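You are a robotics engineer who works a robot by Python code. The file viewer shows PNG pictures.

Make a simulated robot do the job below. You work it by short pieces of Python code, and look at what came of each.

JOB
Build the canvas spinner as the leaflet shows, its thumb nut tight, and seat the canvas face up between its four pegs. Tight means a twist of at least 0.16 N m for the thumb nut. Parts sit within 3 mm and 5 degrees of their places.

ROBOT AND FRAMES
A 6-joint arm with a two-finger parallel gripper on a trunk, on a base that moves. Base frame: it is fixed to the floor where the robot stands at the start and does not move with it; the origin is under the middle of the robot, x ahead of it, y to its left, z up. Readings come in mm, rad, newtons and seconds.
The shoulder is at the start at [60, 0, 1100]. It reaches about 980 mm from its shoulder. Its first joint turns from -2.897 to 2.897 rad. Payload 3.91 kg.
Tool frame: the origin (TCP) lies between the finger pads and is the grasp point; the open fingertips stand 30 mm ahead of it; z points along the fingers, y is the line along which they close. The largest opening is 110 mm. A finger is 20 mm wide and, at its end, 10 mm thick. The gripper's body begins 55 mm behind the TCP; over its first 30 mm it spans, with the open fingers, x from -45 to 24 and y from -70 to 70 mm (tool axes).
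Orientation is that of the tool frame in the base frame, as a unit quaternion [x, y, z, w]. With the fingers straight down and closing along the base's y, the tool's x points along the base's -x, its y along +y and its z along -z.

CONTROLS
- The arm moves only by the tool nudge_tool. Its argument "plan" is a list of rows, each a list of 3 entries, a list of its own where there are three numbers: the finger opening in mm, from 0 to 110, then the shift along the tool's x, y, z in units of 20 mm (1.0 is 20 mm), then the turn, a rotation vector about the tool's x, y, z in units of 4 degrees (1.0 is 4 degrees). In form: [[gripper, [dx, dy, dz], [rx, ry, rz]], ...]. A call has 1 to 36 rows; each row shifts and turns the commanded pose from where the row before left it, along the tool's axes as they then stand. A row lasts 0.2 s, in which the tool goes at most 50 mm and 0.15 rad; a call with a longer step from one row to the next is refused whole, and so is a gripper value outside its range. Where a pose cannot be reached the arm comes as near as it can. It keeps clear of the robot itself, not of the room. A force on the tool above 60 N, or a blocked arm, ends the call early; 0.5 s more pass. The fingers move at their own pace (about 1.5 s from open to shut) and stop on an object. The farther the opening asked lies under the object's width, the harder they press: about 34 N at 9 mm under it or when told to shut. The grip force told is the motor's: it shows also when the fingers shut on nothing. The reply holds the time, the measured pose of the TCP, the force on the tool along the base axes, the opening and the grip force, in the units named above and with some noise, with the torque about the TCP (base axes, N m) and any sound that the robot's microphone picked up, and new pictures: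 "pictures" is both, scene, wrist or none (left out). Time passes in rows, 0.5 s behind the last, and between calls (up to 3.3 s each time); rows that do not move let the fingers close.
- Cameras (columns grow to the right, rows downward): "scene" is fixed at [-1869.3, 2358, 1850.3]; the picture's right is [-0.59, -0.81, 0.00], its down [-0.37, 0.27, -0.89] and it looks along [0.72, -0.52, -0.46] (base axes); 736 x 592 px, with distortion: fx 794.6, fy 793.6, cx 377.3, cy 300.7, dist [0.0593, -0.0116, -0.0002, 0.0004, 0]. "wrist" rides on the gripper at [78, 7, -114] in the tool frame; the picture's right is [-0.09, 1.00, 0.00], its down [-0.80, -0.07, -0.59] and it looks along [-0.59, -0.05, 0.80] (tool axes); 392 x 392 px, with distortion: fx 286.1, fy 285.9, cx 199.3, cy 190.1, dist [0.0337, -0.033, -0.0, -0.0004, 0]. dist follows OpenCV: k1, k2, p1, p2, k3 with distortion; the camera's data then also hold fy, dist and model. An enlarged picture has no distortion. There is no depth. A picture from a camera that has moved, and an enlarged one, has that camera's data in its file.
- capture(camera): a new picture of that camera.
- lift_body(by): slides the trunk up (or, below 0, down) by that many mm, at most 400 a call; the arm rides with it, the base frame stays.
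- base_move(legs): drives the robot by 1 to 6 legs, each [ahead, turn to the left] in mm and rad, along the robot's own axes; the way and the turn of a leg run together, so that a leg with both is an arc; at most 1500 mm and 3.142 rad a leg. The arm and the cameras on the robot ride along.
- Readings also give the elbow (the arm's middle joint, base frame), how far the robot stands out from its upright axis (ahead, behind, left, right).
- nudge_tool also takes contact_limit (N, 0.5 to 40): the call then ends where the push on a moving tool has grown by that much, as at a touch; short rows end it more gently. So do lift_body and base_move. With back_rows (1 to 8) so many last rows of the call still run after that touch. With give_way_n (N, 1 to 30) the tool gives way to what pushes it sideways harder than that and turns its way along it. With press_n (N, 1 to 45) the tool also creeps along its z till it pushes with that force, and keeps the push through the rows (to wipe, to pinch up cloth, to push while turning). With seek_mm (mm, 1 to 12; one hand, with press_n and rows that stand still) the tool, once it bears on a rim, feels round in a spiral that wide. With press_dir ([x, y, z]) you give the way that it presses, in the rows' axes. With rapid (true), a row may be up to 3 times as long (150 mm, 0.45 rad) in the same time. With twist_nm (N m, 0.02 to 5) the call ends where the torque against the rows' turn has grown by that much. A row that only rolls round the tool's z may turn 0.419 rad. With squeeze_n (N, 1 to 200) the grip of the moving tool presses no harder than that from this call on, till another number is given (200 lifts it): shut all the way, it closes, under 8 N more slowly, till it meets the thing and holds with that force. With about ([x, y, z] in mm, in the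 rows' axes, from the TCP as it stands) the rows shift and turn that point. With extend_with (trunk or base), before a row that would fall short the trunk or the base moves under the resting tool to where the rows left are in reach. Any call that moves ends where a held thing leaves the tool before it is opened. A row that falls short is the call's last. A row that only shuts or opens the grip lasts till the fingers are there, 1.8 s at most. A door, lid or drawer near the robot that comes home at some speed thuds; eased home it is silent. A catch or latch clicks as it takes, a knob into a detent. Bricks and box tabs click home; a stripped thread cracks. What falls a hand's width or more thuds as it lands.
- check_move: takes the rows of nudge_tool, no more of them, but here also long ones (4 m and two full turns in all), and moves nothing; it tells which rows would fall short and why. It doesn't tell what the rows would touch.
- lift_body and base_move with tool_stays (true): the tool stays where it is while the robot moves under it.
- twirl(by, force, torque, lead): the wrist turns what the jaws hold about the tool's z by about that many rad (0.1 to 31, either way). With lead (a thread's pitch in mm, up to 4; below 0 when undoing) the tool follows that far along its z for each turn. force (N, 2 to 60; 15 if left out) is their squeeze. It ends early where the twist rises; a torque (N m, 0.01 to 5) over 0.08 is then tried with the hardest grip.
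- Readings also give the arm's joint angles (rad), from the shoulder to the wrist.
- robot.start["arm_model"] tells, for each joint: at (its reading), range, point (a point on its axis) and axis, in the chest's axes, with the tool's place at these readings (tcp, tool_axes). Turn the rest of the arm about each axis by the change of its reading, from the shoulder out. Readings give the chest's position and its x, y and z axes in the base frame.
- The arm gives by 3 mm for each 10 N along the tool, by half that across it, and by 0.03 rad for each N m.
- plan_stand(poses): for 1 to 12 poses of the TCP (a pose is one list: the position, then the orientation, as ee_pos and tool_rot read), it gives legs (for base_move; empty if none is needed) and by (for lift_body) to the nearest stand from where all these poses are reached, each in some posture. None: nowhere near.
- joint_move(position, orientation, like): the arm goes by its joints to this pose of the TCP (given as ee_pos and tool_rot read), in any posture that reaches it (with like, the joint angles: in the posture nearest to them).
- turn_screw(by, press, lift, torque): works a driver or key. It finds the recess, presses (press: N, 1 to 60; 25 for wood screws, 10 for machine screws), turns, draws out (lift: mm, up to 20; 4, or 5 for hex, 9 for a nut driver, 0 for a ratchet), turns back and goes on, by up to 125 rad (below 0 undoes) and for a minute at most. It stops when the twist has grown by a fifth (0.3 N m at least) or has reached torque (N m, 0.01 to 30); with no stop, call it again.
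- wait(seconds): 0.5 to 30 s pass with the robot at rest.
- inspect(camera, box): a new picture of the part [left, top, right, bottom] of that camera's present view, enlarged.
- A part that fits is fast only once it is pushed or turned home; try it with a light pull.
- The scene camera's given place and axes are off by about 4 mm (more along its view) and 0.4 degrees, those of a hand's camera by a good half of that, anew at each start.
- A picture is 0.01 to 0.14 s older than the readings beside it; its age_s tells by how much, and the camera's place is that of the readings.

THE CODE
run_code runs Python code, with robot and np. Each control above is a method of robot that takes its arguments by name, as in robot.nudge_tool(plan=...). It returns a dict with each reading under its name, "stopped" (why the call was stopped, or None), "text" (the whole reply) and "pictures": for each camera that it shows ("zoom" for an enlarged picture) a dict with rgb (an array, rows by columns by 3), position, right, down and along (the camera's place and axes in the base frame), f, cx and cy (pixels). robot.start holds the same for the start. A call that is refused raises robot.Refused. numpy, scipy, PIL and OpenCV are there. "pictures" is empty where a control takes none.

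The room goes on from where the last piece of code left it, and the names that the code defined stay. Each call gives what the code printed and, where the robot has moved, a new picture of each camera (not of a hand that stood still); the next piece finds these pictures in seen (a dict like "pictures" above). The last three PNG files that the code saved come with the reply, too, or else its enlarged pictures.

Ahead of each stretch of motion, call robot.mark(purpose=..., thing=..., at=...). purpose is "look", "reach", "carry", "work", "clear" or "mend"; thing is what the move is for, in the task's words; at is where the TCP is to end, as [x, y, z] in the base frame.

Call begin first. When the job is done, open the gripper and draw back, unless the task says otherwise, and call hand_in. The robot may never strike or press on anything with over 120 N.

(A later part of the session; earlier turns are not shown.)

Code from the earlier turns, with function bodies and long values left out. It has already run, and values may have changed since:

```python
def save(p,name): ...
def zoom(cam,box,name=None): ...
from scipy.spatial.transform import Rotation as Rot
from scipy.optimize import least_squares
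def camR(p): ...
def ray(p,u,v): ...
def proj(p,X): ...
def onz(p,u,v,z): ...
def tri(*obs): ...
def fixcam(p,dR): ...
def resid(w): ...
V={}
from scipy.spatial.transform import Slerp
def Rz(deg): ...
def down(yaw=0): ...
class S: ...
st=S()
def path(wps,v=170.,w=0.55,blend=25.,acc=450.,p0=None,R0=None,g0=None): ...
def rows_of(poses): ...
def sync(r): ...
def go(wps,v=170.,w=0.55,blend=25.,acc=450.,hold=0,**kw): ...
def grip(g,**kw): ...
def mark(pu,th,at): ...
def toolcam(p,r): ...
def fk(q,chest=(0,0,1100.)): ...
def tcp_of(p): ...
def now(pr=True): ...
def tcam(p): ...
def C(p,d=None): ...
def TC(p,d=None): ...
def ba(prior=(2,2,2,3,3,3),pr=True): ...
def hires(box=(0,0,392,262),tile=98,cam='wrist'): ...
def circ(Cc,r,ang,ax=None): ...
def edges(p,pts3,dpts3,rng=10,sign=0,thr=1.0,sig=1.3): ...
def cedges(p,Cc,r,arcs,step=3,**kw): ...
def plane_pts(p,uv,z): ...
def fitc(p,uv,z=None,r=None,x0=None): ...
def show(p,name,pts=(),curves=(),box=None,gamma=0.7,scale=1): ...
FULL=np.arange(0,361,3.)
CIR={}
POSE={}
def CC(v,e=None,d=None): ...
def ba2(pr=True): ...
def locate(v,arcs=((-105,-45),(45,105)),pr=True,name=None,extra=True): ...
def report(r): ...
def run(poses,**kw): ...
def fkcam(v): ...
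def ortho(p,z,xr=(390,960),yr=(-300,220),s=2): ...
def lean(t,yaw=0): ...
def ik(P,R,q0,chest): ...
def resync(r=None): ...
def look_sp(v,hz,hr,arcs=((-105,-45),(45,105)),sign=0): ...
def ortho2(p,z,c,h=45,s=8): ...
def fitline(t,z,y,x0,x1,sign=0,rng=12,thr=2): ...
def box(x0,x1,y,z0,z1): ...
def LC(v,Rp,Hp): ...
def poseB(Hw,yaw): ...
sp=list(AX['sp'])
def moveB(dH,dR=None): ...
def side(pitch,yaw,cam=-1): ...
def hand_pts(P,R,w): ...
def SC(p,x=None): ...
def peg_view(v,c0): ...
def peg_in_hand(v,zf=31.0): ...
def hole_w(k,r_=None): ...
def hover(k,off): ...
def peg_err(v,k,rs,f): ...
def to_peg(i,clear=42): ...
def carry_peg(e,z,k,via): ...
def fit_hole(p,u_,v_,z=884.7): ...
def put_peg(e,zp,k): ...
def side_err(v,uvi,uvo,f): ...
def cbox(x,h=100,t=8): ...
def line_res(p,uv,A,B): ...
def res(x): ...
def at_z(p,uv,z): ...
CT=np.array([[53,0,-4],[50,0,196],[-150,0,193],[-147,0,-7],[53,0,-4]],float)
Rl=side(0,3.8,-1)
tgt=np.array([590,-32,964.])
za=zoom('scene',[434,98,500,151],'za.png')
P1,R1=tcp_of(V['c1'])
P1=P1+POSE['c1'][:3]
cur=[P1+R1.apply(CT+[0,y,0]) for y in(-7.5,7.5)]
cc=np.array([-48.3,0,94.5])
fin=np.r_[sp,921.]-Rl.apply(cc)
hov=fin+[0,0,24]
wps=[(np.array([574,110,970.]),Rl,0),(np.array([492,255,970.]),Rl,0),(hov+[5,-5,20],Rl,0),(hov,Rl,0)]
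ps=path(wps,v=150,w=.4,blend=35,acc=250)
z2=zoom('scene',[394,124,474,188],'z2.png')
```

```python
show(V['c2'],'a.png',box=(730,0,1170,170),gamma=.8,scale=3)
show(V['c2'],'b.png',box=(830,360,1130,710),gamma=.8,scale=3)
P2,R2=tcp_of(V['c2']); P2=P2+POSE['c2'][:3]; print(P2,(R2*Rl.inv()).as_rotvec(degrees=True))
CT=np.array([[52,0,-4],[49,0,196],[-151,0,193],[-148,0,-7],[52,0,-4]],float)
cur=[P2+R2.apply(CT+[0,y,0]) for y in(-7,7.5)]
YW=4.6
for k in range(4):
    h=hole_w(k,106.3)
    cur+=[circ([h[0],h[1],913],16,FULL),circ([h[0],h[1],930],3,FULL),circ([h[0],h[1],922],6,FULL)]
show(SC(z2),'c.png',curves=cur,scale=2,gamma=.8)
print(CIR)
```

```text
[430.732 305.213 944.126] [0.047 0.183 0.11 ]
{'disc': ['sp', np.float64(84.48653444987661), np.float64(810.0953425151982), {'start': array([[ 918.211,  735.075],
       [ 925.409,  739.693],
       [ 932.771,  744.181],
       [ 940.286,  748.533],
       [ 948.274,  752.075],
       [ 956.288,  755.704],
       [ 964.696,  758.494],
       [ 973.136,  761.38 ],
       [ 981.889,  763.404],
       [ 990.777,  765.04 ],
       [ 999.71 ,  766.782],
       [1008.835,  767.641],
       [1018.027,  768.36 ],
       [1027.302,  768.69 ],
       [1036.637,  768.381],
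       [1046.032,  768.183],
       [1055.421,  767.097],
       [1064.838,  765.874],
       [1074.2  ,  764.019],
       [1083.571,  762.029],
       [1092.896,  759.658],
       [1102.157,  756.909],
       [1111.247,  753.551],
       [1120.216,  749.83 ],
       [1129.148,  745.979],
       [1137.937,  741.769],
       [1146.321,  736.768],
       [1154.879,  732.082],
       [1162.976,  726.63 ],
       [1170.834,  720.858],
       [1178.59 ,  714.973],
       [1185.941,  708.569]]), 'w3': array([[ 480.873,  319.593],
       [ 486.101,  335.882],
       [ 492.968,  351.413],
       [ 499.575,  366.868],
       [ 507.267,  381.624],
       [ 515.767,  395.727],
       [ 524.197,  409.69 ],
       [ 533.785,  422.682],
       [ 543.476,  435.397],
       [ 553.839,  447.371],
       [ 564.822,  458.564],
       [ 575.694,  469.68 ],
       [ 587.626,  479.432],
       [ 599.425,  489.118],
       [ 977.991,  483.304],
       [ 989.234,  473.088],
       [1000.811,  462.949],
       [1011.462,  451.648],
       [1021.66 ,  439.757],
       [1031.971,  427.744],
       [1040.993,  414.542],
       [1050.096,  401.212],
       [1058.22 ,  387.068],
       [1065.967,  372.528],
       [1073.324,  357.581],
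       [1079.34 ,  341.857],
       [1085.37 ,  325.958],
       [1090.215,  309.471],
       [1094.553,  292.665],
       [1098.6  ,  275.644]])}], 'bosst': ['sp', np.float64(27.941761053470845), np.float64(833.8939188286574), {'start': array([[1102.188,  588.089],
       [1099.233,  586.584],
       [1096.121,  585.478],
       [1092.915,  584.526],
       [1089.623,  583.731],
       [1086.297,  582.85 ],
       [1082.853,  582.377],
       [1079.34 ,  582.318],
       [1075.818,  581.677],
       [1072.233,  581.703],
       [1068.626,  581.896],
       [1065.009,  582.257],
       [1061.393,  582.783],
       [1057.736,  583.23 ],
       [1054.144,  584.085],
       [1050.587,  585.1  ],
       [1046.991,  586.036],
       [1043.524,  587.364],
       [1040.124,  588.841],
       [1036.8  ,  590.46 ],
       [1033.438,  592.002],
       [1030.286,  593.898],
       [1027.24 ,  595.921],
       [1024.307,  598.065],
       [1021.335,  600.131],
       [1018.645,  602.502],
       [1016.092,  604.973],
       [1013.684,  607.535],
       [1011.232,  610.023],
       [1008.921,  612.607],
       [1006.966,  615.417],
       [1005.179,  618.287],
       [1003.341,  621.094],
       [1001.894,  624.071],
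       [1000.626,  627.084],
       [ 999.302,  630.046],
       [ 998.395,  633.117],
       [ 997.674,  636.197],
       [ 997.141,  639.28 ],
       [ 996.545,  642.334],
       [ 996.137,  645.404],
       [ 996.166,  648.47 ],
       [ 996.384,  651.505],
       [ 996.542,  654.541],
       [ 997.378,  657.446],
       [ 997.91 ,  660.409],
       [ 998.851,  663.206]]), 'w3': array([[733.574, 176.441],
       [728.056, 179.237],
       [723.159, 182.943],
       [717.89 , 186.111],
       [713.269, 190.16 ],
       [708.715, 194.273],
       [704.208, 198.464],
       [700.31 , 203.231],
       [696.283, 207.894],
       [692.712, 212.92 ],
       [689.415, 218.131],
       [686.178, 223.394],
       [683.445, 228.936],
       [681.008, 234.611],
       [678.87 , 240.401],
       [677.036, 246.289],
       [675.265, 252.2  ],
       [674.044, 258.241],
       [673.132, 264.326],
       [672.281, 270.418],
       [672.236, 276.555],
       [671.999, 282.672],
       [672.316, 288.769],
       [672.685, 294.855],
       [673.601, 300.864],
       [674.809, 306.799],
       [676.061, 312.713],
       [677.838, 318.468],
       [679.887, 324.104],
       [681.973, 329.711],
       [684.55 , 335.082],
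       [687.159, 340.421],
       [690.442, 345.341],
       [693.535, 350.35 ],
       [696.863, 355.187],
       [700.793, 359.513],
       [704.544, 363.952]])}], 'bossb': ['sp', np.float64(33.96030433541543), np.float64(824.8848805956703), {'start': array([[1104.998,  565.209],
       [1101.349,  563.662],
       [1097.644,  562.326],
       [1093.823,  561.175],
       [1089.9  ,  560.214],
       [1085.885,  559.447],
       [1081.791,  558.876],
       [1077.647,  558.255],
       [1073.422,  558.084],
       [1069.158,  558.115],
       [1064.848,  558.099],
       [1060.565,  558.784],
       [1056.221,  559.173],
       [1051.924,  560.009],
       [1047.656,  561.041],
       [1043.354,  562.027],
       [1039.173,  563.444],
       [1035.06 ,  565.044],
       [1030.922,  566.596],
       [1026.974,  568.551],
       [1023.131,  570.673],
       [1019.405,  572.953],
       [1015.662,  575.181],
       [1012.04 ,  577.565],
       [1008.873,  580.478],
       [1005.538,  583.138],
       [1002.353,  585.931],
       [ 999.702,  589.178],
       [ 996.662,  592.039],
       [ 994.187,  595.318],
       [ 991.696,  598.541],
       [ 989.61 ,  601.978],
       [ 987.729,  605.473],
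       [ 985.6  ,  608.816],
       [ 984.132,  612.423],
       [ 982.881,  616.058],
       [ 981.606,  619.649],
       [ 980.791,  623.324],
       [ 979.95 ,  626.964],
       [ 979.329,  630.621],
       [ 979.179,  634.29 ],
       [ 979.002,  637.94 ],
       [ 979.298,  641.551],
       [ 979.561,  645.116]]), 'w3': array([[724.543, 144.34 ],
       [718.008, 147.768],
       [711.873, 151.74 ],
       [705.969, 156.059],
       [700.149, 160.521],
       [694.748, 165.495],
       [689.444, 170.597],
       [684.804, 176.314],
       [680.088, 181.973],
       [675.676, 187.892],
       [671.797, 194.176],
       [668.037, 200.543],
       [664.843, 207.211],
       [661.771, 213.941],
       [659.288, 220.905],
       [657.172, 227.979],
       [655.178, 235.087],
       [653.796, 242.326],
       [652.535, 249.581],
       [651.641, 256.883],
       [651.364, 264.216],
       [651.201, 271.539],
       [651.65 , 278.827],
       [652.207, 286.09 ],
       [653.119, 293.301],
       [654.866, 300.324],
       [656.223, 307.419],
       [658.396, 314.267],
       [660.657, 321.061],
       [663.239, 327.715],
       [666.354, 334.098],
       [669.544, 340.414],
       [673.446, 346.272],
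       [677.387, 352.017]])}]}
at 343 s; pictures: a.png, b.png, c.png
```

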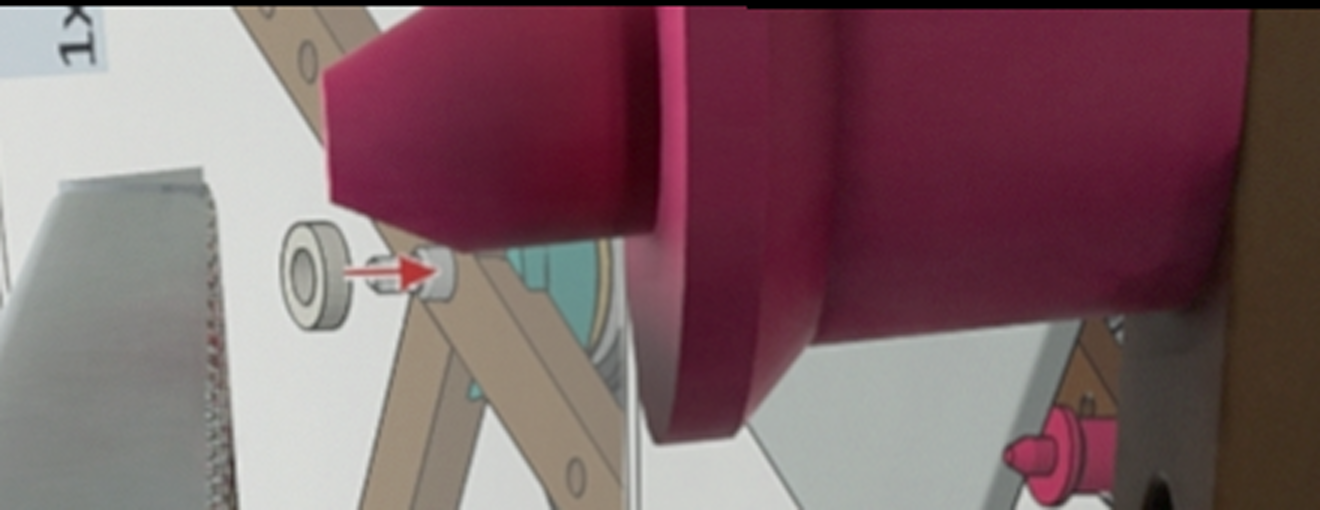

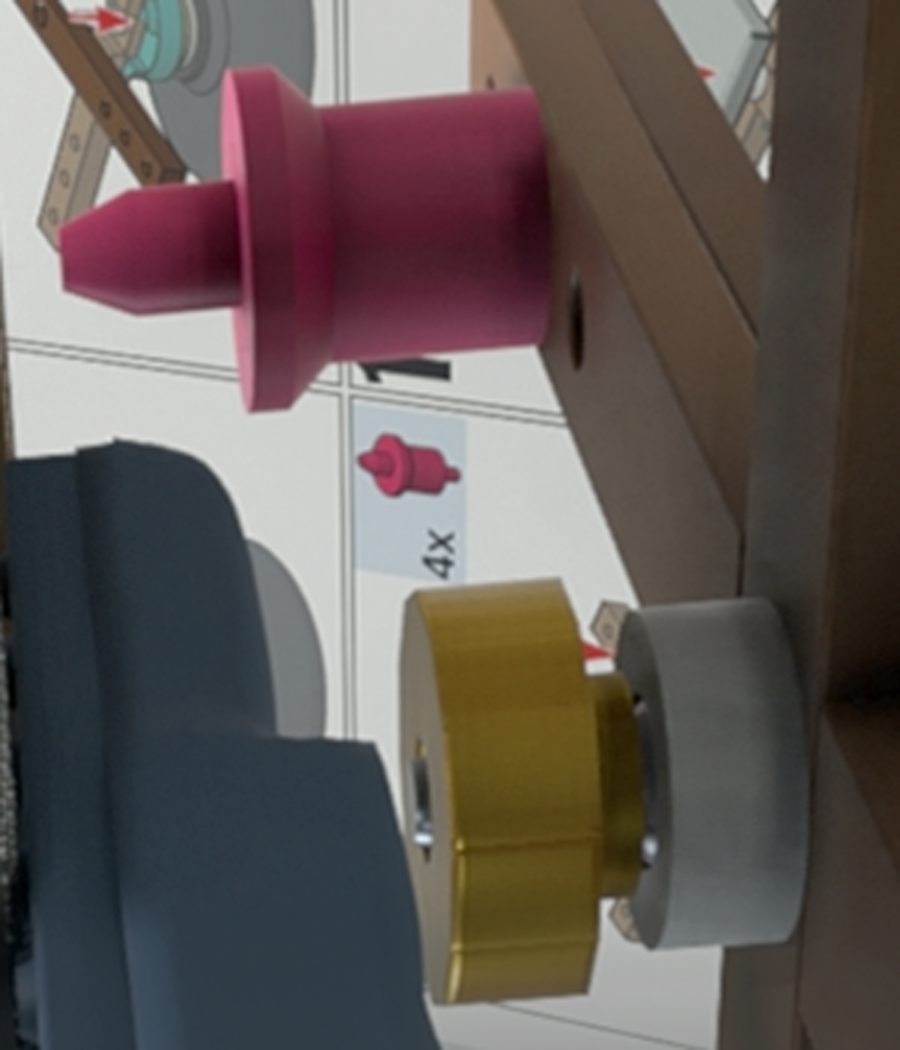

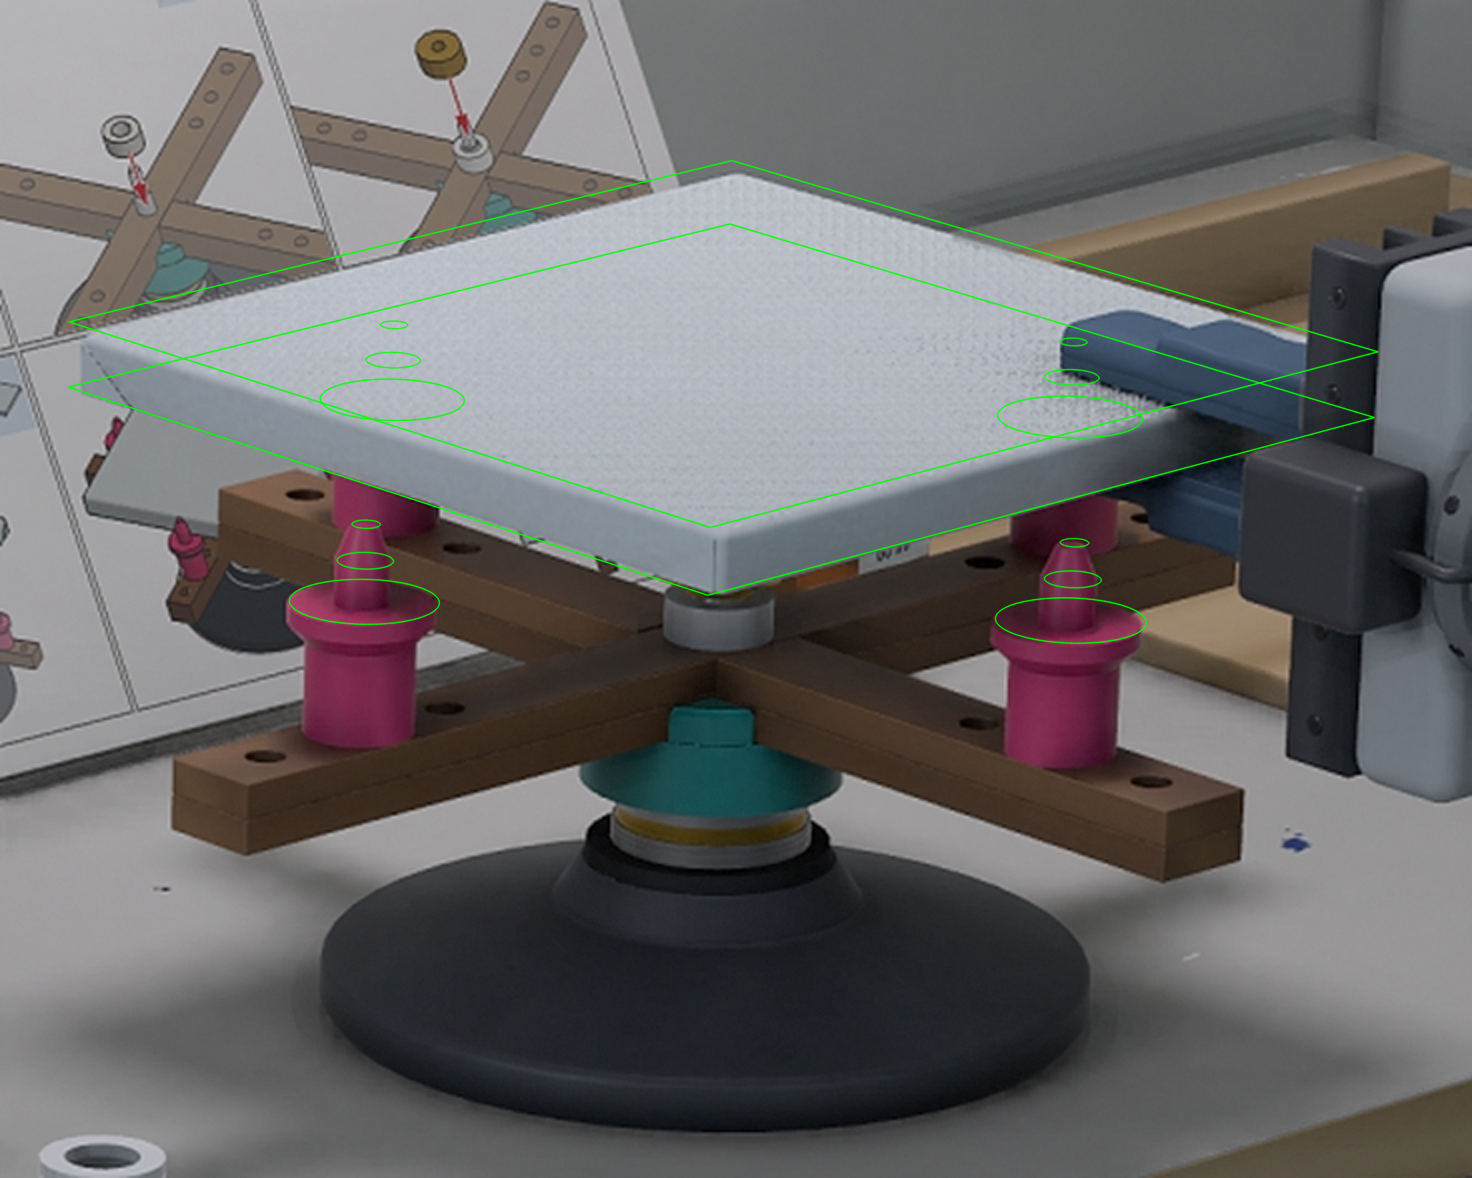

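```python
def ray_line(p,uv,A,D):
    """signed distance between pixel rays and the line A+tD"""
    out=[]
    for u in np.reshape(uv,(-1,2)):
        o,d=ray(p,*u); n=np.cross(d,D); n/=np.linalg.norm(n); out.append((o-A)@n)
    return np.array(out)
def sil(p,A,B,r_,side_,n=10,rng=6,thr=1.,sign=0):
    D=(B-A)/np.linalg.norm(B-A); pts=A+np.linspace(0,1,n)[:,None]*(B-A); v=pts-np.array(p['position']); nn=np.cross(v,D); nn/=np.linalg.norm(nn,axis=1)[:,None]
    return edges(p,pts+side_*r_*nn,pts+side_*(r_+1)*nn,rng=rng,thr=thr,sign=sign)
def cross_pose(x):  # cx,cy,dz,yaw,tx,ty
    return np.array([x[0],x[1],885+x[2]]),Rot.from_rotvec([x[4],x[5],0],degrees=True)*Rz(x[3])
def peg_line(x,k,rp=106.3):
    c,R=cross_pose(x); return c+R.apply(Rz(90*k).apply([rp,0,0]) if k is not None else [0,0,0]),R.apply([0,0,1.])
def can_pose(y,P,R):  # in tool: cx,cy,cz,yaw,pitch,roll ; canvas axes: forward,left,up
    B=Rot.from_matrix(np.array([[0,0,1],[-1,0,0],[0,-1,0]],float).T)
    return P+R.apply(y[:3]),R*B*Rot.from_euler('ZYX',y[3:6],degrees=True)
def collect(vw,zs,x0,y0,pegs_w,pegs_s,hz=7.5):
    pw=CC(vw); ps_=SC(zs); O=[]
    for cam,pp,lst in(('w',pw,pegs_w),('s',ps_,pegs_s)):
        for k,nm,h0,h1,sds in lst:
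            A,D=peg_line(x0,k)
            for s in sds:
                uv=sil(pp,A+D*h0,A+D*h1,RAD[nm],s,n=8,rng=14 if cam=='w' else 4,thr=1.)
                if len(uv): O.append((cam,'cyl',k,nm,s,uv))
    return O
RAD=dict(body=12.,fl=16.,tip=6.,spc=12.,nut=14.)
x0=np.r_[sp,0,4.6,0,0]; y0=np.array([-48.3,.4,94.5,.8,0,0])
pw_l=[(3,'tip',29.5,35,(1,-1)),(3,'fl',25,27.3,(1,-1)),(3,'body',4,19,(1,-1)),(0,'tip',29.5,35,(1,-1)),(0,'fl',25,27.3,(1,-1)),(0,'body',2,19,(1,-1)),(None,'spc',1.5,8.5,(1,-1)),(None,'nut',14.5,22.5,(1,-1))]
ps_l=[(1,'body',4,16,(1,-1)),(1,'fl',25,27,(1,-1)),(2,'body',4,16,(1,-1)),(2,'fl',25,27,(1,-1)),(0,'body',1,4,(1,-1)),(3,'body',1,6,(1,-1)),(None,'spc',2,8,(1,-1))]
O=collect('c2',z2,x0,y0,pw_l,ps_l)
for o in O:
    A,D=peg_line(x0,o[2]); d=-ray_line(CC('c2') if o[0]=='w' else SC(z2),o[5],A,D); print(o[:5],len(o[5]),np.median(d).round(2),np.std(d).round(2))
show(CC('c2'),'a.png',pts=[o[5] for o in O if o[0]=='w'],box=(800,0,1200,720),scale=2)
show(SC(z2),'b.png',pts=[o[5] for o in O if o[0]=='s'],scale=2)
```

```text
('w', 'cyl', 3, 'tip', -1) 8 5.24 0.01
('w', 'cyl', 3, 'fl', -1) 8 15.16 0.0
('w', 'cyl', 3, 'body', -1) 8 11.17 0.09
('w', 'cyl', 0, 'tip', 1) 8 -7.53 0.19
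('w', 'cyl', 0, 'tip', -1) 8 4.19 0.0
('w', 'cyl', 0, 'fl', 1) 8 -17.35 0.06
('w', 'cyl', 0, 'fl', -1) 8 14.08 0.0
('w', 'cyl', 0, 'body', 1) 8 -13.54 0.13
('w', 'cyl', 0, 'body', -1) 8 10.84 1.01
('w', 'cyl', None, 'spc', 1) 8 -13.06 0.17
('w', 'cyl', None, 'spc', -1) 8 10.83 0.04
('w', 'cyl', None, 'nut', 1) 8 -15.46 0.04
('w', 'cyl', None, 'nut', -1) 8 13.61 0.04
('s', 'cyl', 1, 'body', 1) 8 -11.46 0.11
('s', 'cyl', 1, 'body', -1) 8 12.53 0.05
('s', 'cyl', 1, 'fl', 1) 8 -15.47 0.08
('s', 'cyl', 1, 'fl', -1) 8 16.43 0.05
('s', 'cyl', 2, 'body', 1) 8 -11.04 0.03
('s', 'cyl', 2, 'body', -1) 8 12.96 0.05
('s', 'cyl', 2, 'fl', 1) 8 -15.15 0.07
('s', 'cyl', 2, 'fl', -1) 8 16.85 0.05
('s', 'cyl', 0, 'body', 1) 8 -11.33 0.14
('s', 'cyl', 0, 'body', -1) 8 12.61 0.06
('s', 'cyl', 3, 'body', 1) 8 -11.39 0.18
('s', 'cyl', 3, 'body', -1) 8 12.11 0.43
('s', 'cyl', None, 'spc', 1) 8 -11.67 0.13
('s', 'cyl', None, 'spc', -1) 8 12.22 0.19
at 343 s; pictures: a.png, b.png
```

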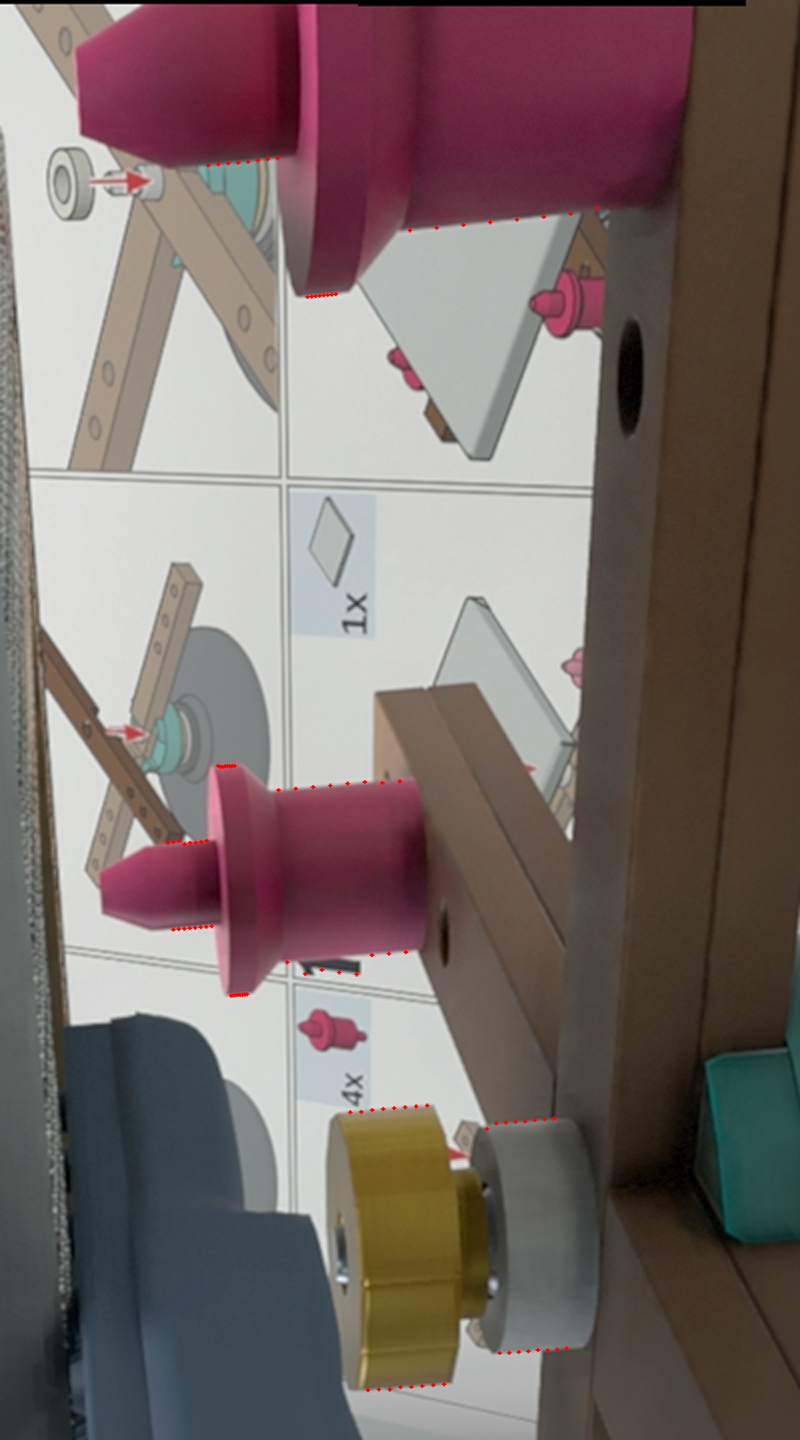

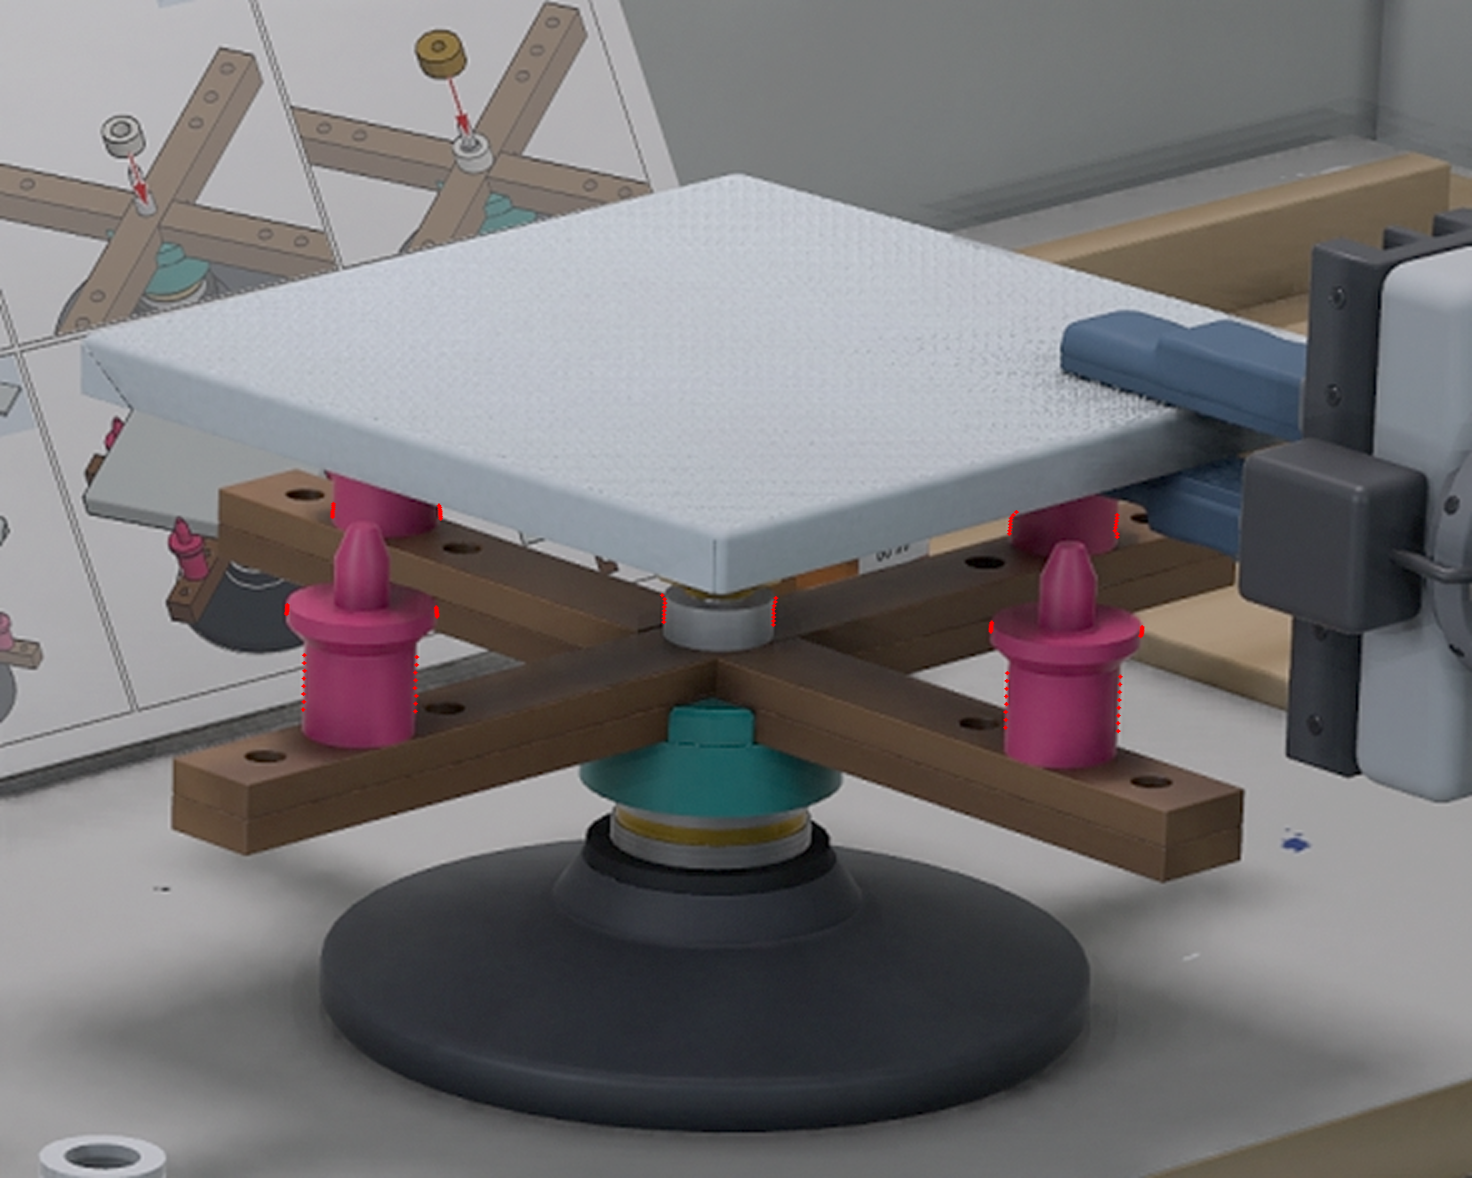

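```python
def can_line(y,P,R,name,h,t,rho):
    c,Rc=can_pose(y,P,R); a=h-rho; b=t-rho
    E={'tf':([-a,a,b],[-a,-a,b]),'bf':([-a,a,-b],[-a,-a,-b]),'tr':([-a,-a,b],[a,-a,b]),'tb':([a,-a,b],[a,a,b]),'bl':([a,a,-b],[-a,a,-b]),'br':([-a,-a,-b],[a,-a,-b]),'bb':([a,-a,-b],[a,a,-b])}[name]
    return c+Rc.apply(E[0]),c+Rc.apply(E[1])
def can_edges(vw,zs,y,P,R,lst,rng_w=12,rng_s=4):
    O=[]
    for cam,nm,s0,s1,n in lst:
        pp=CC(vw) if cam=='w' else SC(zs); A,B=can_line(y,P,R,nm,100,7.5,3); c,Rc=can_pose(y,P,R)
        D=(B-A)/np.linalg.norm(B-A); nn=np.cross((A+B)/2-np.array(pp['position']),D); s=np.sign(nn@Rc.apply([0,0,1 if nm[0]=='t' else -1]))
        uv=sil(pp,A+(B-A)*s0,A+(B-A)*s1,3,s,n=n,rng=rng_w if cam=='w' else rng_s,thr=.6); O.append((cam,'can',None,nm,s,uv))
    return O
cl=[('w','tf',.62,.98,20),('w','tr',.03,.9,20),('s','tb',.02,.25,12),('s','tr',.28,.98,20),('s','bl',.12,.9,30),('s','bf',.02,.15,6),('s','bf',.22,.55,14)]
OC=can_edges('c2',z2,y0,P2,R2,cl)
FW=[((671.6,243.5),(-1,-1,1)),((792.3,231.3),(-1,-1,-1)),((749,60.3),(1,-1,1)),((796.7,55.6),(1,-1,-1))]
FS=[(((715.8+.5)/2-.5,(541+.5)/2-.5),(-1,1,1)),(((714+.5)/2-.5,(594+.5)/2-.5),(-1,1,-1)),(((81+.5)/2-.5,(392+.5)/2-.5),(1,1,-1)),(((82+.5)/2-.5,(343+.5)/2-.5),(1,1,1))]
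def joint(vw,zs,O,FW,FS,tips_w=(),tips_s=(),xp=None,yp=None,ysig=(3,.6,3,2,.5,.5),pr=True,xsig=(.5,.5,.6,3,.4,.4)):
    P0,R0=tcp_of(V[vw]); e0=POSE[vw].copy(); xp=x0 if xp is None else xp; yp=y0 if yp is None else yp
    def un(z): return z[:6],z[6:12],z[12:18],z[18:20],z[20:26],z[26:]
    def res(z):
        x,y,e,sh,g,rad=un(z); h,t,rho,f,gi,rp=g; RR=dict(zip(RAD,rad))
        pw=CC(vw,e); ps_=SC(zs); ps_['position']=ps_['position']+sh[0]*np.array(ps_['right'])+sh[1]*np.array(ps_['down'])
        # tool pose that goes with the wrist camera
        tc=TC(V[vw]); R=Rot.from_matrix(camR(pw)@camR(tc).T); P=np.array(pw['position'])-R.apply(tc['position'])
        out=[]
        for cam,kind,k,nm,s,uv in O:
            if not len(uv): continue
            pp=pw if cam=='w' else ps_
            if kind=='cyl': A,D=peg_line(x,k,rp); r_=RR[nm]
            else: A,B=can_line(y,P,R,nm,h,t,rho); D=(B-A)/np.linalg.norm(B-A); r_=rho
            out.append((ray_line(pp,uv,A,D)-s*r_)/(.12 if cam=='w' else .2)/np.sqrt(len(uv)/2))
        c,Rc=can_pose(y,P,R)
        for pp,F,sg in((pw,FW,.8),(ps_,FS,.6)):
            for uv,s in F: out.append((proj(pp,[c+Rc.apply([s[0]*(h-gi),s[1]*(h+f),s[2]*(t-2)])])[0]-uv)/sg)
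        for pp,T,sg in((pw,tips_w,.7),(ps_,tips_s,.6)):
            for uv,k in T:
                A,D=peg_line(x,k,rp); out.append((proj(pp,[A+45*D])[0]-uv)/sg)
        out+=[(x-xp)/xsig,(y-yp)/ysig,(e-e0)/[1,1,1,3,3,3],sh/1.5,(g-[100,7.5,3,.5,2,106.4])/[.3,.5,1,.15,1,.3],(rad-[12,16,6,12,14.5])/[.2,.2,.2,.2,.5]]
        joint.P,joint.R,joint.c,joint.Rc,joint.pw,joint.ps=P,R,c,Rc,pw,ps_
        return np.concatenate(out)
    z0=np.r_[xp,yp,e0,0,0,100,7.5,3,.5,2,106.4,12,16,6,12,14.5]
    s=least_squares(res,z0,loss='soft_l1',x_scale='jac'); res(s.x); x,y,e,sh,g,rad=un(s.x)
    cx,Rx=cross_pose(x); off=Rx.inv().apply(joint.c-cx); ang=(Rx.inv()*joint.Rc).as_euler('ZYX',degrees=True)
    if pr:
        print('cross',x,'\ncanvas in tool',y,'\npose corr',e-e0,'scene shift',sh,'\ngeom',g,rad,'cost',s.cost)
        print('TCP',joint.P,'canvas centre',joint.c,'\nOFFSET in cross (fwd,left,up)',off,'yaw,pitch,roll',ang)
        J=s.jac; Cv=np.linalg.inv(J.T@J)
        def f(z):
            res(z); cx,Rx=cross_pose(z[:6]); return Rx.inv().apply(joint.c-cx)
        G=np.array([(f(s.x+1e-3*np.eye(len(s.x))[i])-off)/1e-3 for i in range(len(s.x))]).T; print('sd',np.sqrt(np.diag(G@Cv@G.T))); res(s.x)
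    return x,y,off,ang,g
TW=[((730+327/3-.5,137/3-.5),3),((830+63/3-.5,360+259.5/3-.5),0)]
TS=[((363.5/2-.5,525/2-.5),1),((1072.5/2-.5,544.5/2-.5),2)]
x1,y1,off,ang,g1=joint('c2',z2,O+OC,FW,FS,TW,TS)
show(joint.pw,'a.png',pts=[o[5] for o in OC if o[0]=='w'],box=(600,0,1000,880),scale=1)
show(joint.ps,'b.png',pts=[o[5] for o in OC if o[0]=='s']+[[f[0] for f in FS]]+[[t[0] for t in TS]],scale=2)
```

```text
cross [520.424 359.786  -0.014   4.499  -0.093  -0.087] 
canvas in tool [-48.729   0.718  92.191   1.076   0.184  -0.031] 
pose corr [ 0.027 -0.214 -0.065 -0.579 -1.134  5.376] scene shift [ 0.455 -0.068] 
geom [ 99.5     7.538   3.404   0.398   1.686 106.216] [11.896 15.832  5.904 11.949 14.539] cost 117.07566493907335
TCP [430.295 305.599 944.138] canvas centre [518.651 360.977 943.25 ] 
OFFSET in cross (fwd,left,up) [-1.594  1.225 58.269] yaw,pitch,roll [0.796 0.378 0.093]
sd [0.438 0.209 0.171]
at 343 s; pictures: a.png, b.png
```

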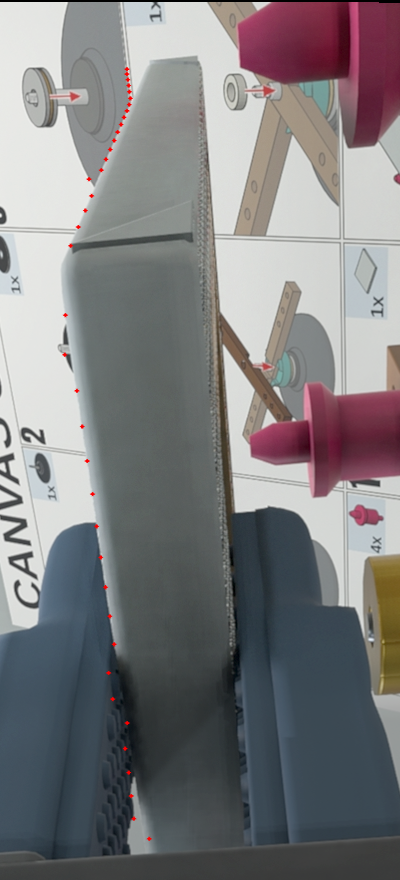

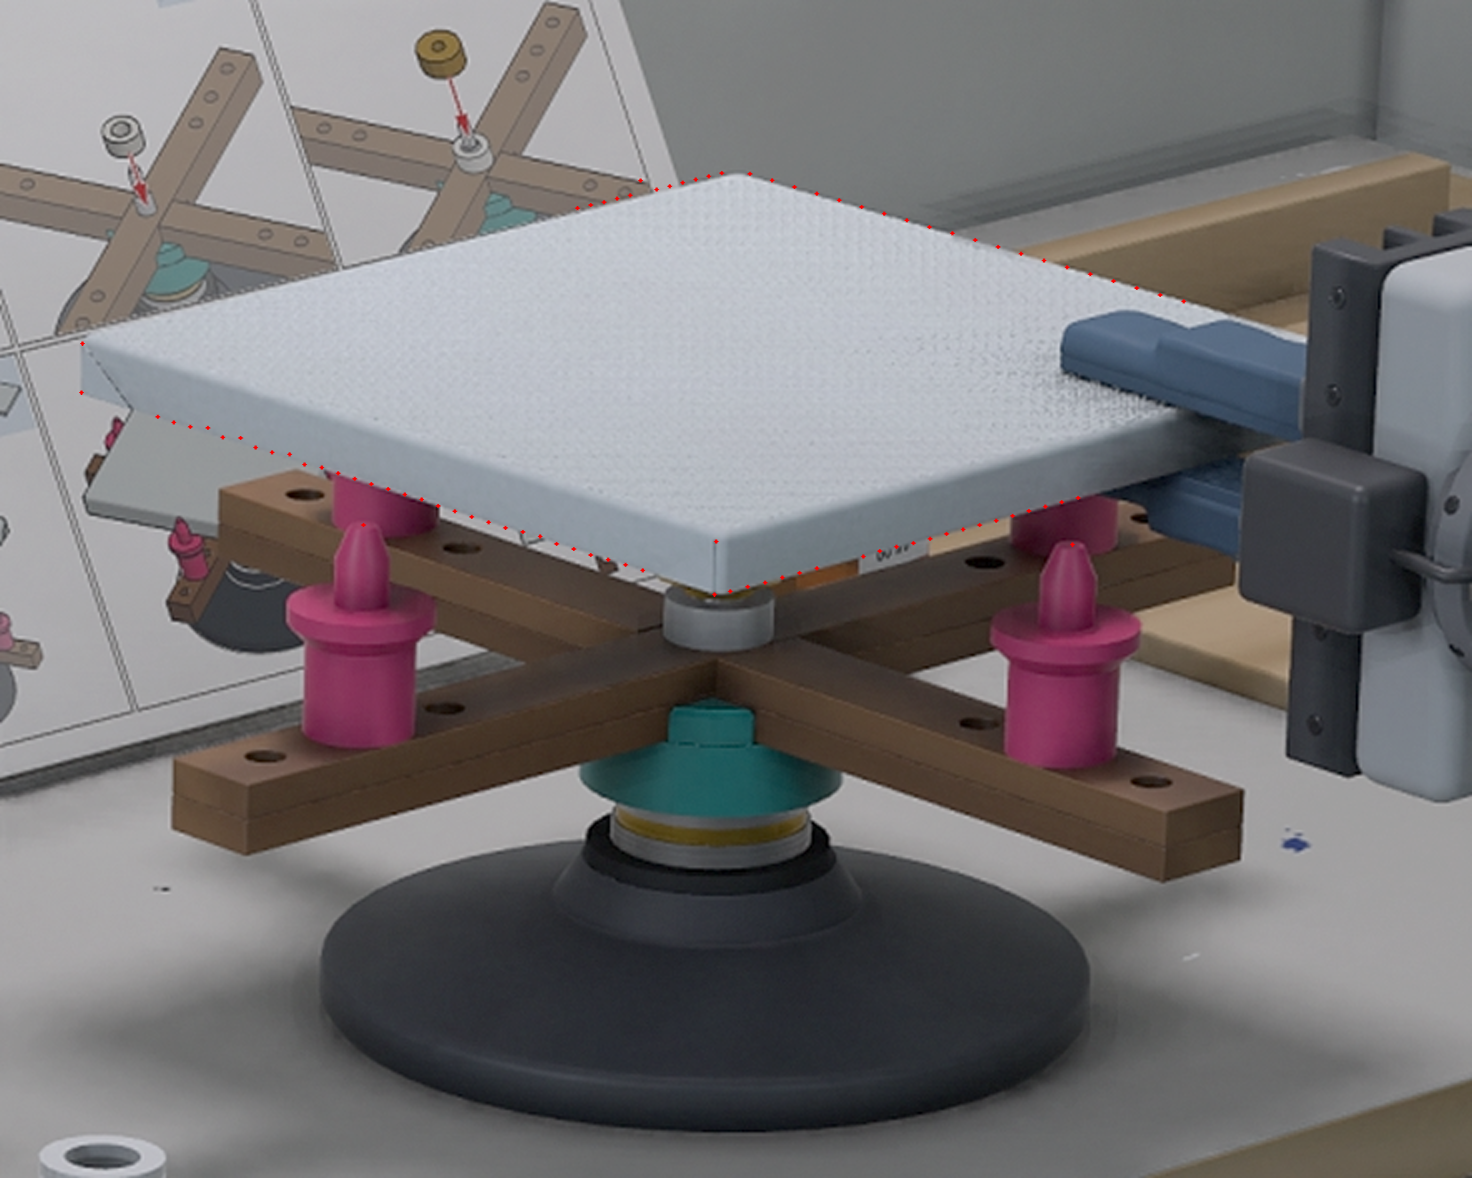

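```python
P1c=CC('c1'); tc=TC(V['c1']); R1=Rot.from_matrix(camR(P1c)@camR(tc).T); P1=np.array(P1c['position'])-R1.apply(tc['position'])
OW=can_edges('c1',z2,y1,P1,R1,[('w','tf',.80,.99,20),('w','tr',.04,.85,20),('w','tf',.55,.62,6)],rng_w=5)
OS=[o for o in OC if o[0]=='s']
x1,y1,off,ang,g1=joint('c2',z2,O+OS+OW,FW,FS,TW,TS)
for o in OW+OS:
    A,B=can_line(y1,joint.P,joint.R,o[3],*g1[:3]); d=ray_line(joint.pw if o[0]=='w' else joint.ps,o[5],A,(B-A)/np.linalg.norm(B-A))*o[4]-g1[2]; print(o[0],o[3],len(d),np.median(d).round(2),d.std().round(2))
for pp,F in((joint.pw,FW),(joint.ps,FS)):
    for uv,s in F: print((proj(pp,[joint.c+joint.Rc.apply([s[0]*(g1[0]-g1[4]),s[1]*(g1[0]+g1[3]),s[2]*(g1[1]-2)])])[0]-uv).round(2))
show(P1c,'a.png',pts=[o[5] for o in OW],box=(600,0,1000,880),scale=1)
```

```text
cross [520.441 359.78    0.048   4.492  -0.118  -0.18 ] 
canvas in tool [-48.755   0.978  92.237   1.094   0.232  -0.143] 
pose corr [-0.024 -0.201 -0.205 -0.276 -2.337  5.294] scene shift [0.451 0.026] 
geom [ 99.461   7.539   3.856   0.425   1.648 106.221] [11.898 15.832  5.901 11.949 14.538] cost 80.04418381257821
TCP [430.241 305.6   944.157] canvas centre [518.646 361.    943.132] 
OFFSET in cross (fwd,left,up) [-1.523  1.224 58.092] yaw,pitch,roll [0.816 0.446 0.027]
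sd [0.417 0.197 0.159]
w tf 20 -0.02 0.06
w tr 20 0.05 0.07
numpy/_core/fromnumeric.py:3860: RuntimeWarning: Mean of empty slice.
  return _methods._mean(a, axis=axis, dtype=dtype,
numpy/_core/_methods.py:144: RuntimeWarning: invalid value encountered in scalar divide
  ret = ret.dtype.type(ret / rcount)
numpy/_core/_methods.py:222: RuntimeWarning: Degrees of freedom <= 0 for slice
  ret = _var(a, axis=axis, dtype=dtype, out=out, ddof=ddof,
numpy/_core/_methods.py:180: RuntimeWarning: invalid value encountered in divide
  arrmean = um.true_divide(arrmean, div, out=arrmean,
numpy/_core/_methods.py:214: RuntimeWarning: invalid value encountered in scalar divide
  ret = ret.dtype.type(ret / rcount)
w tf 0 nan nan
s tb 12 0.01 0.75
s tr 20 0.0 0.16
s bl 30 -0.11 0.31
s bf 6 -0.25 0.07
s bf 14 0.11 0.1
[ 0.12 -0.35]
[-0.29  0.18]
[-0.39  0.04]
[-0.19 -0.3 ]
[-0.06 -1.04]
[ 0.05 -1.65]
[ 0.06 -0.87]
[-0.2  -1.35]
at 343 s; pictures: a.png
```

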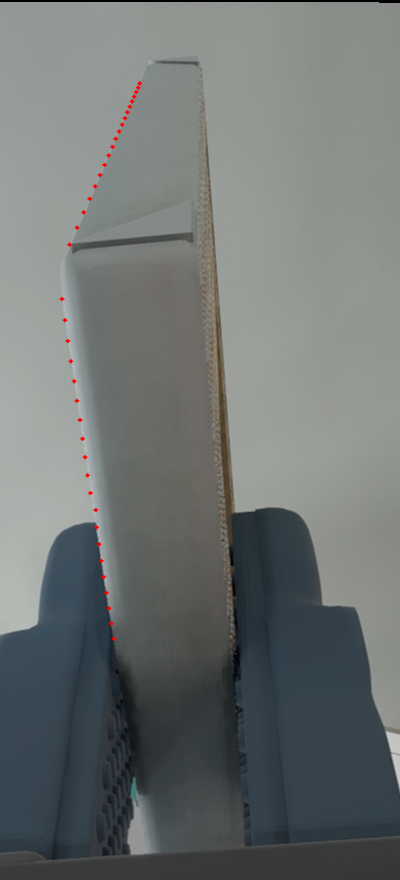

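```python
cx_,Rx_=cross_pose(x1)
dR=Rz(x1[3])*Rot.from_euler('ZYX',[-.75,-.35,0],degrees=True)*Rz(x1[3]).inv()
cw=st.R.apply(y1[:3])
dP=Rz(x1[3]).apply([1.3,-1.1,0])+cw-dR.apply(cw)+[0,0,-8.5]
tgt=st.p+dP; Rn=dR*st.R; print(dP,tgt)
mark('carry','canvas',tgt)
r=go([(st.p+dP*[.85,.85,.45],Slerp([0,1],Rot.concatenate([st.R,Rn]))(.85),0),(tgt,Rn,0)],v=14,w=.1,blend=3,acc=60,hold=3,contact_limit=3.5)
V['c3']=hires(); fkcam('c3'); show(V['c3'],'c3.png',box=(560,0,1500,880))
z3=zoom('scene',[394,124,474,188],'z3.png')
```

```text
[ 0.669  0.172 -9.067] [429.953 305.428 935.933]
t 344.6 stop: None | ee [431.2, 305.0, 935.9] fk [431.22  304.976 935.997] fk-cmd [ 1.267 -0.453  0.064] rot [ 0.162  0.077 -0.063] | F [0.2, 0.3, -1.2] T [-0.11, 0.17, 0.02] | w 13.0 gf 33.9 | chest 960.5 225.0
    {'mean force': [-0.15, -0.38, -2.02]}
at 345 s; pictures: scene, wrist, c3.png, z3.png
```

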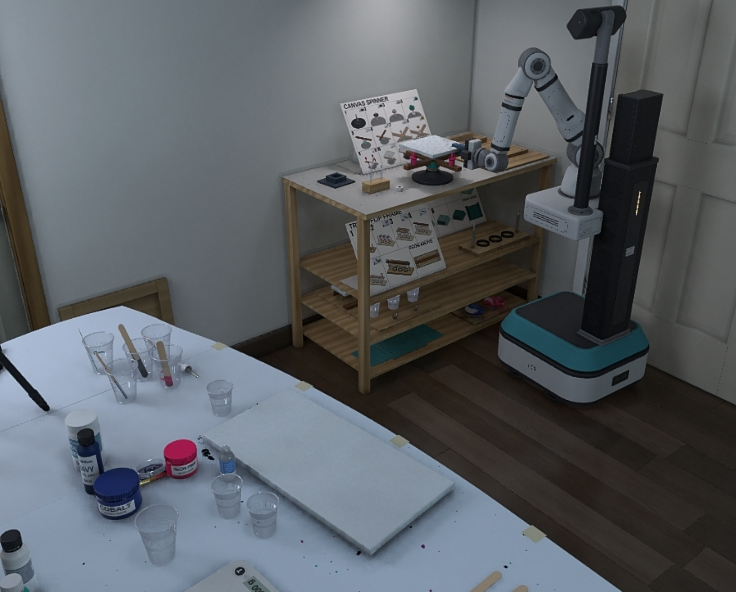

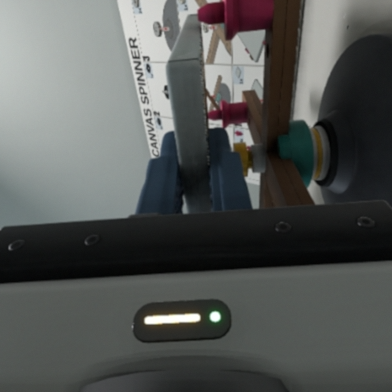

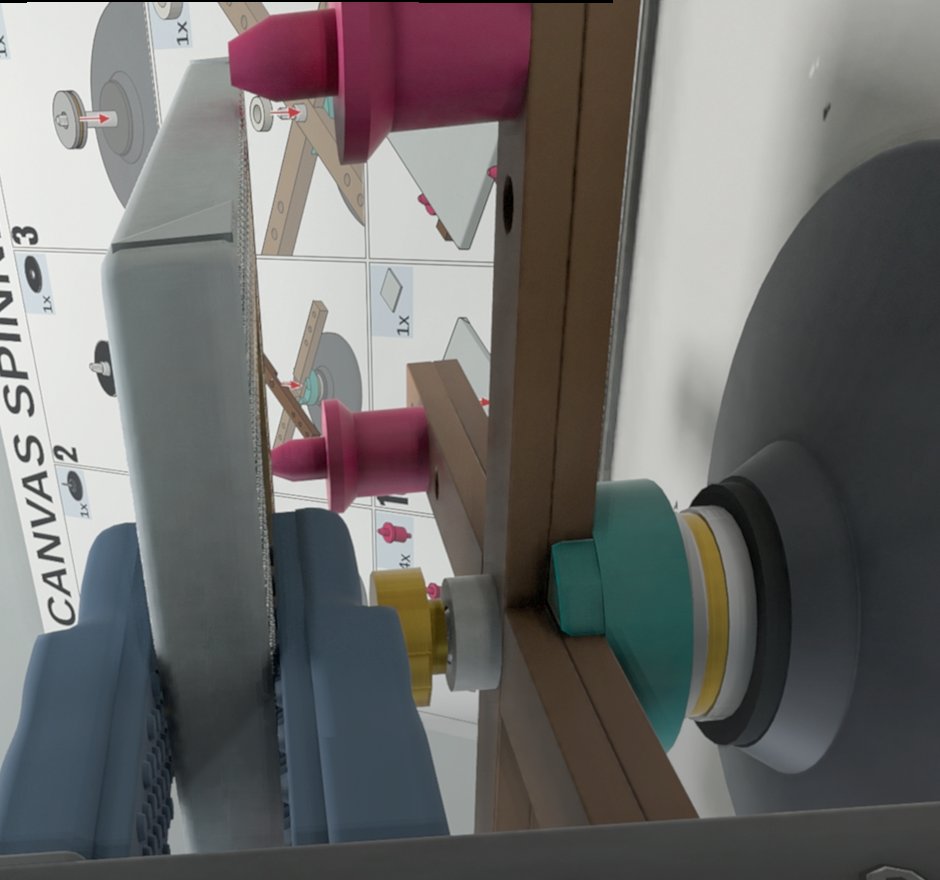

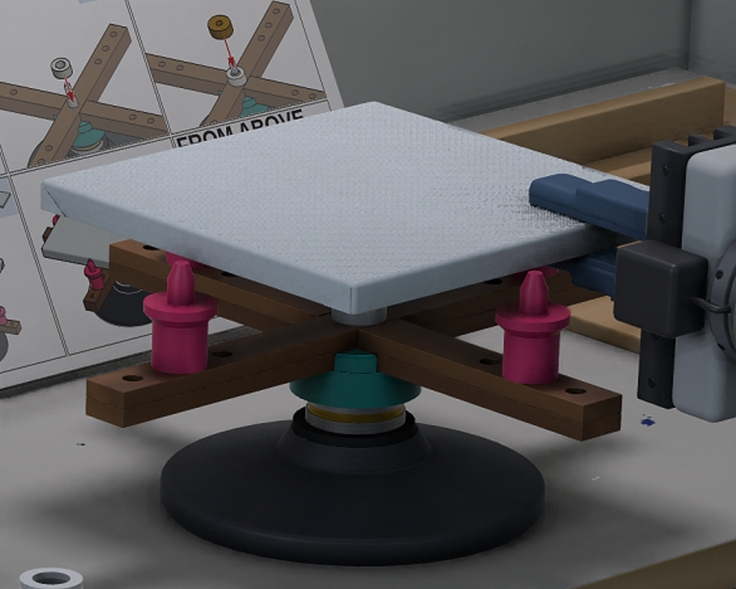

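```python
POSE['c3']=POSE['c3']+np.r_[0,0,0,0,0,0]
def tool_of(v):
    pw=CC(v); tc=TC(V[v]); R=Rot.from_matrix(camR(pw)@camR(tc).T); return np.array(pw['position'])-R.apply(tc['position']),R
P3,R3=tool_of('c3')
pw3=[(3,'tip',29.5,35,(1,-1)),(3,'fl',25,27.3,(-1,)),(3,'body',4,19,(-1,)),(0,'tip',29.5,35,(1,-1)),(0,'fl',25,27.3,(1,-1)),(0,'body',2,19,(1,-1)),(None,'spc',1.5,8.5,(1,-1)),(None,'nut',14.5,22.5,(1,))]
ps3=[(1,'body',4,16,(1,-1)),(1,'fl',25,27,(1,-1)),(2,'body',4,16,(1,-1)),(2,'fl',25,27,(1,-1))]
O3=collect('c3',z3,x1,y1,pw3,ps3)
OS3=can_edges('c3',z3,y1,P3,R3,[('s','tb',.02,.5,16),('s','tr',.28,.98,20),('s','bl',.28,.95,30),('s','bf',.05,.45,16)],rng_s=3)
show(CC('c3'),'a.png',pts=[o[5] for o in O3 if o[0]=='w'],box=(730,0,1130,700),scale=2)
show(SC(z3),'b.png',pts=[o[5] for o in O3+OS3 if o[0]=='s'],scale=2)
```

```text
at 345 s; pictures: a.png, b.png
```

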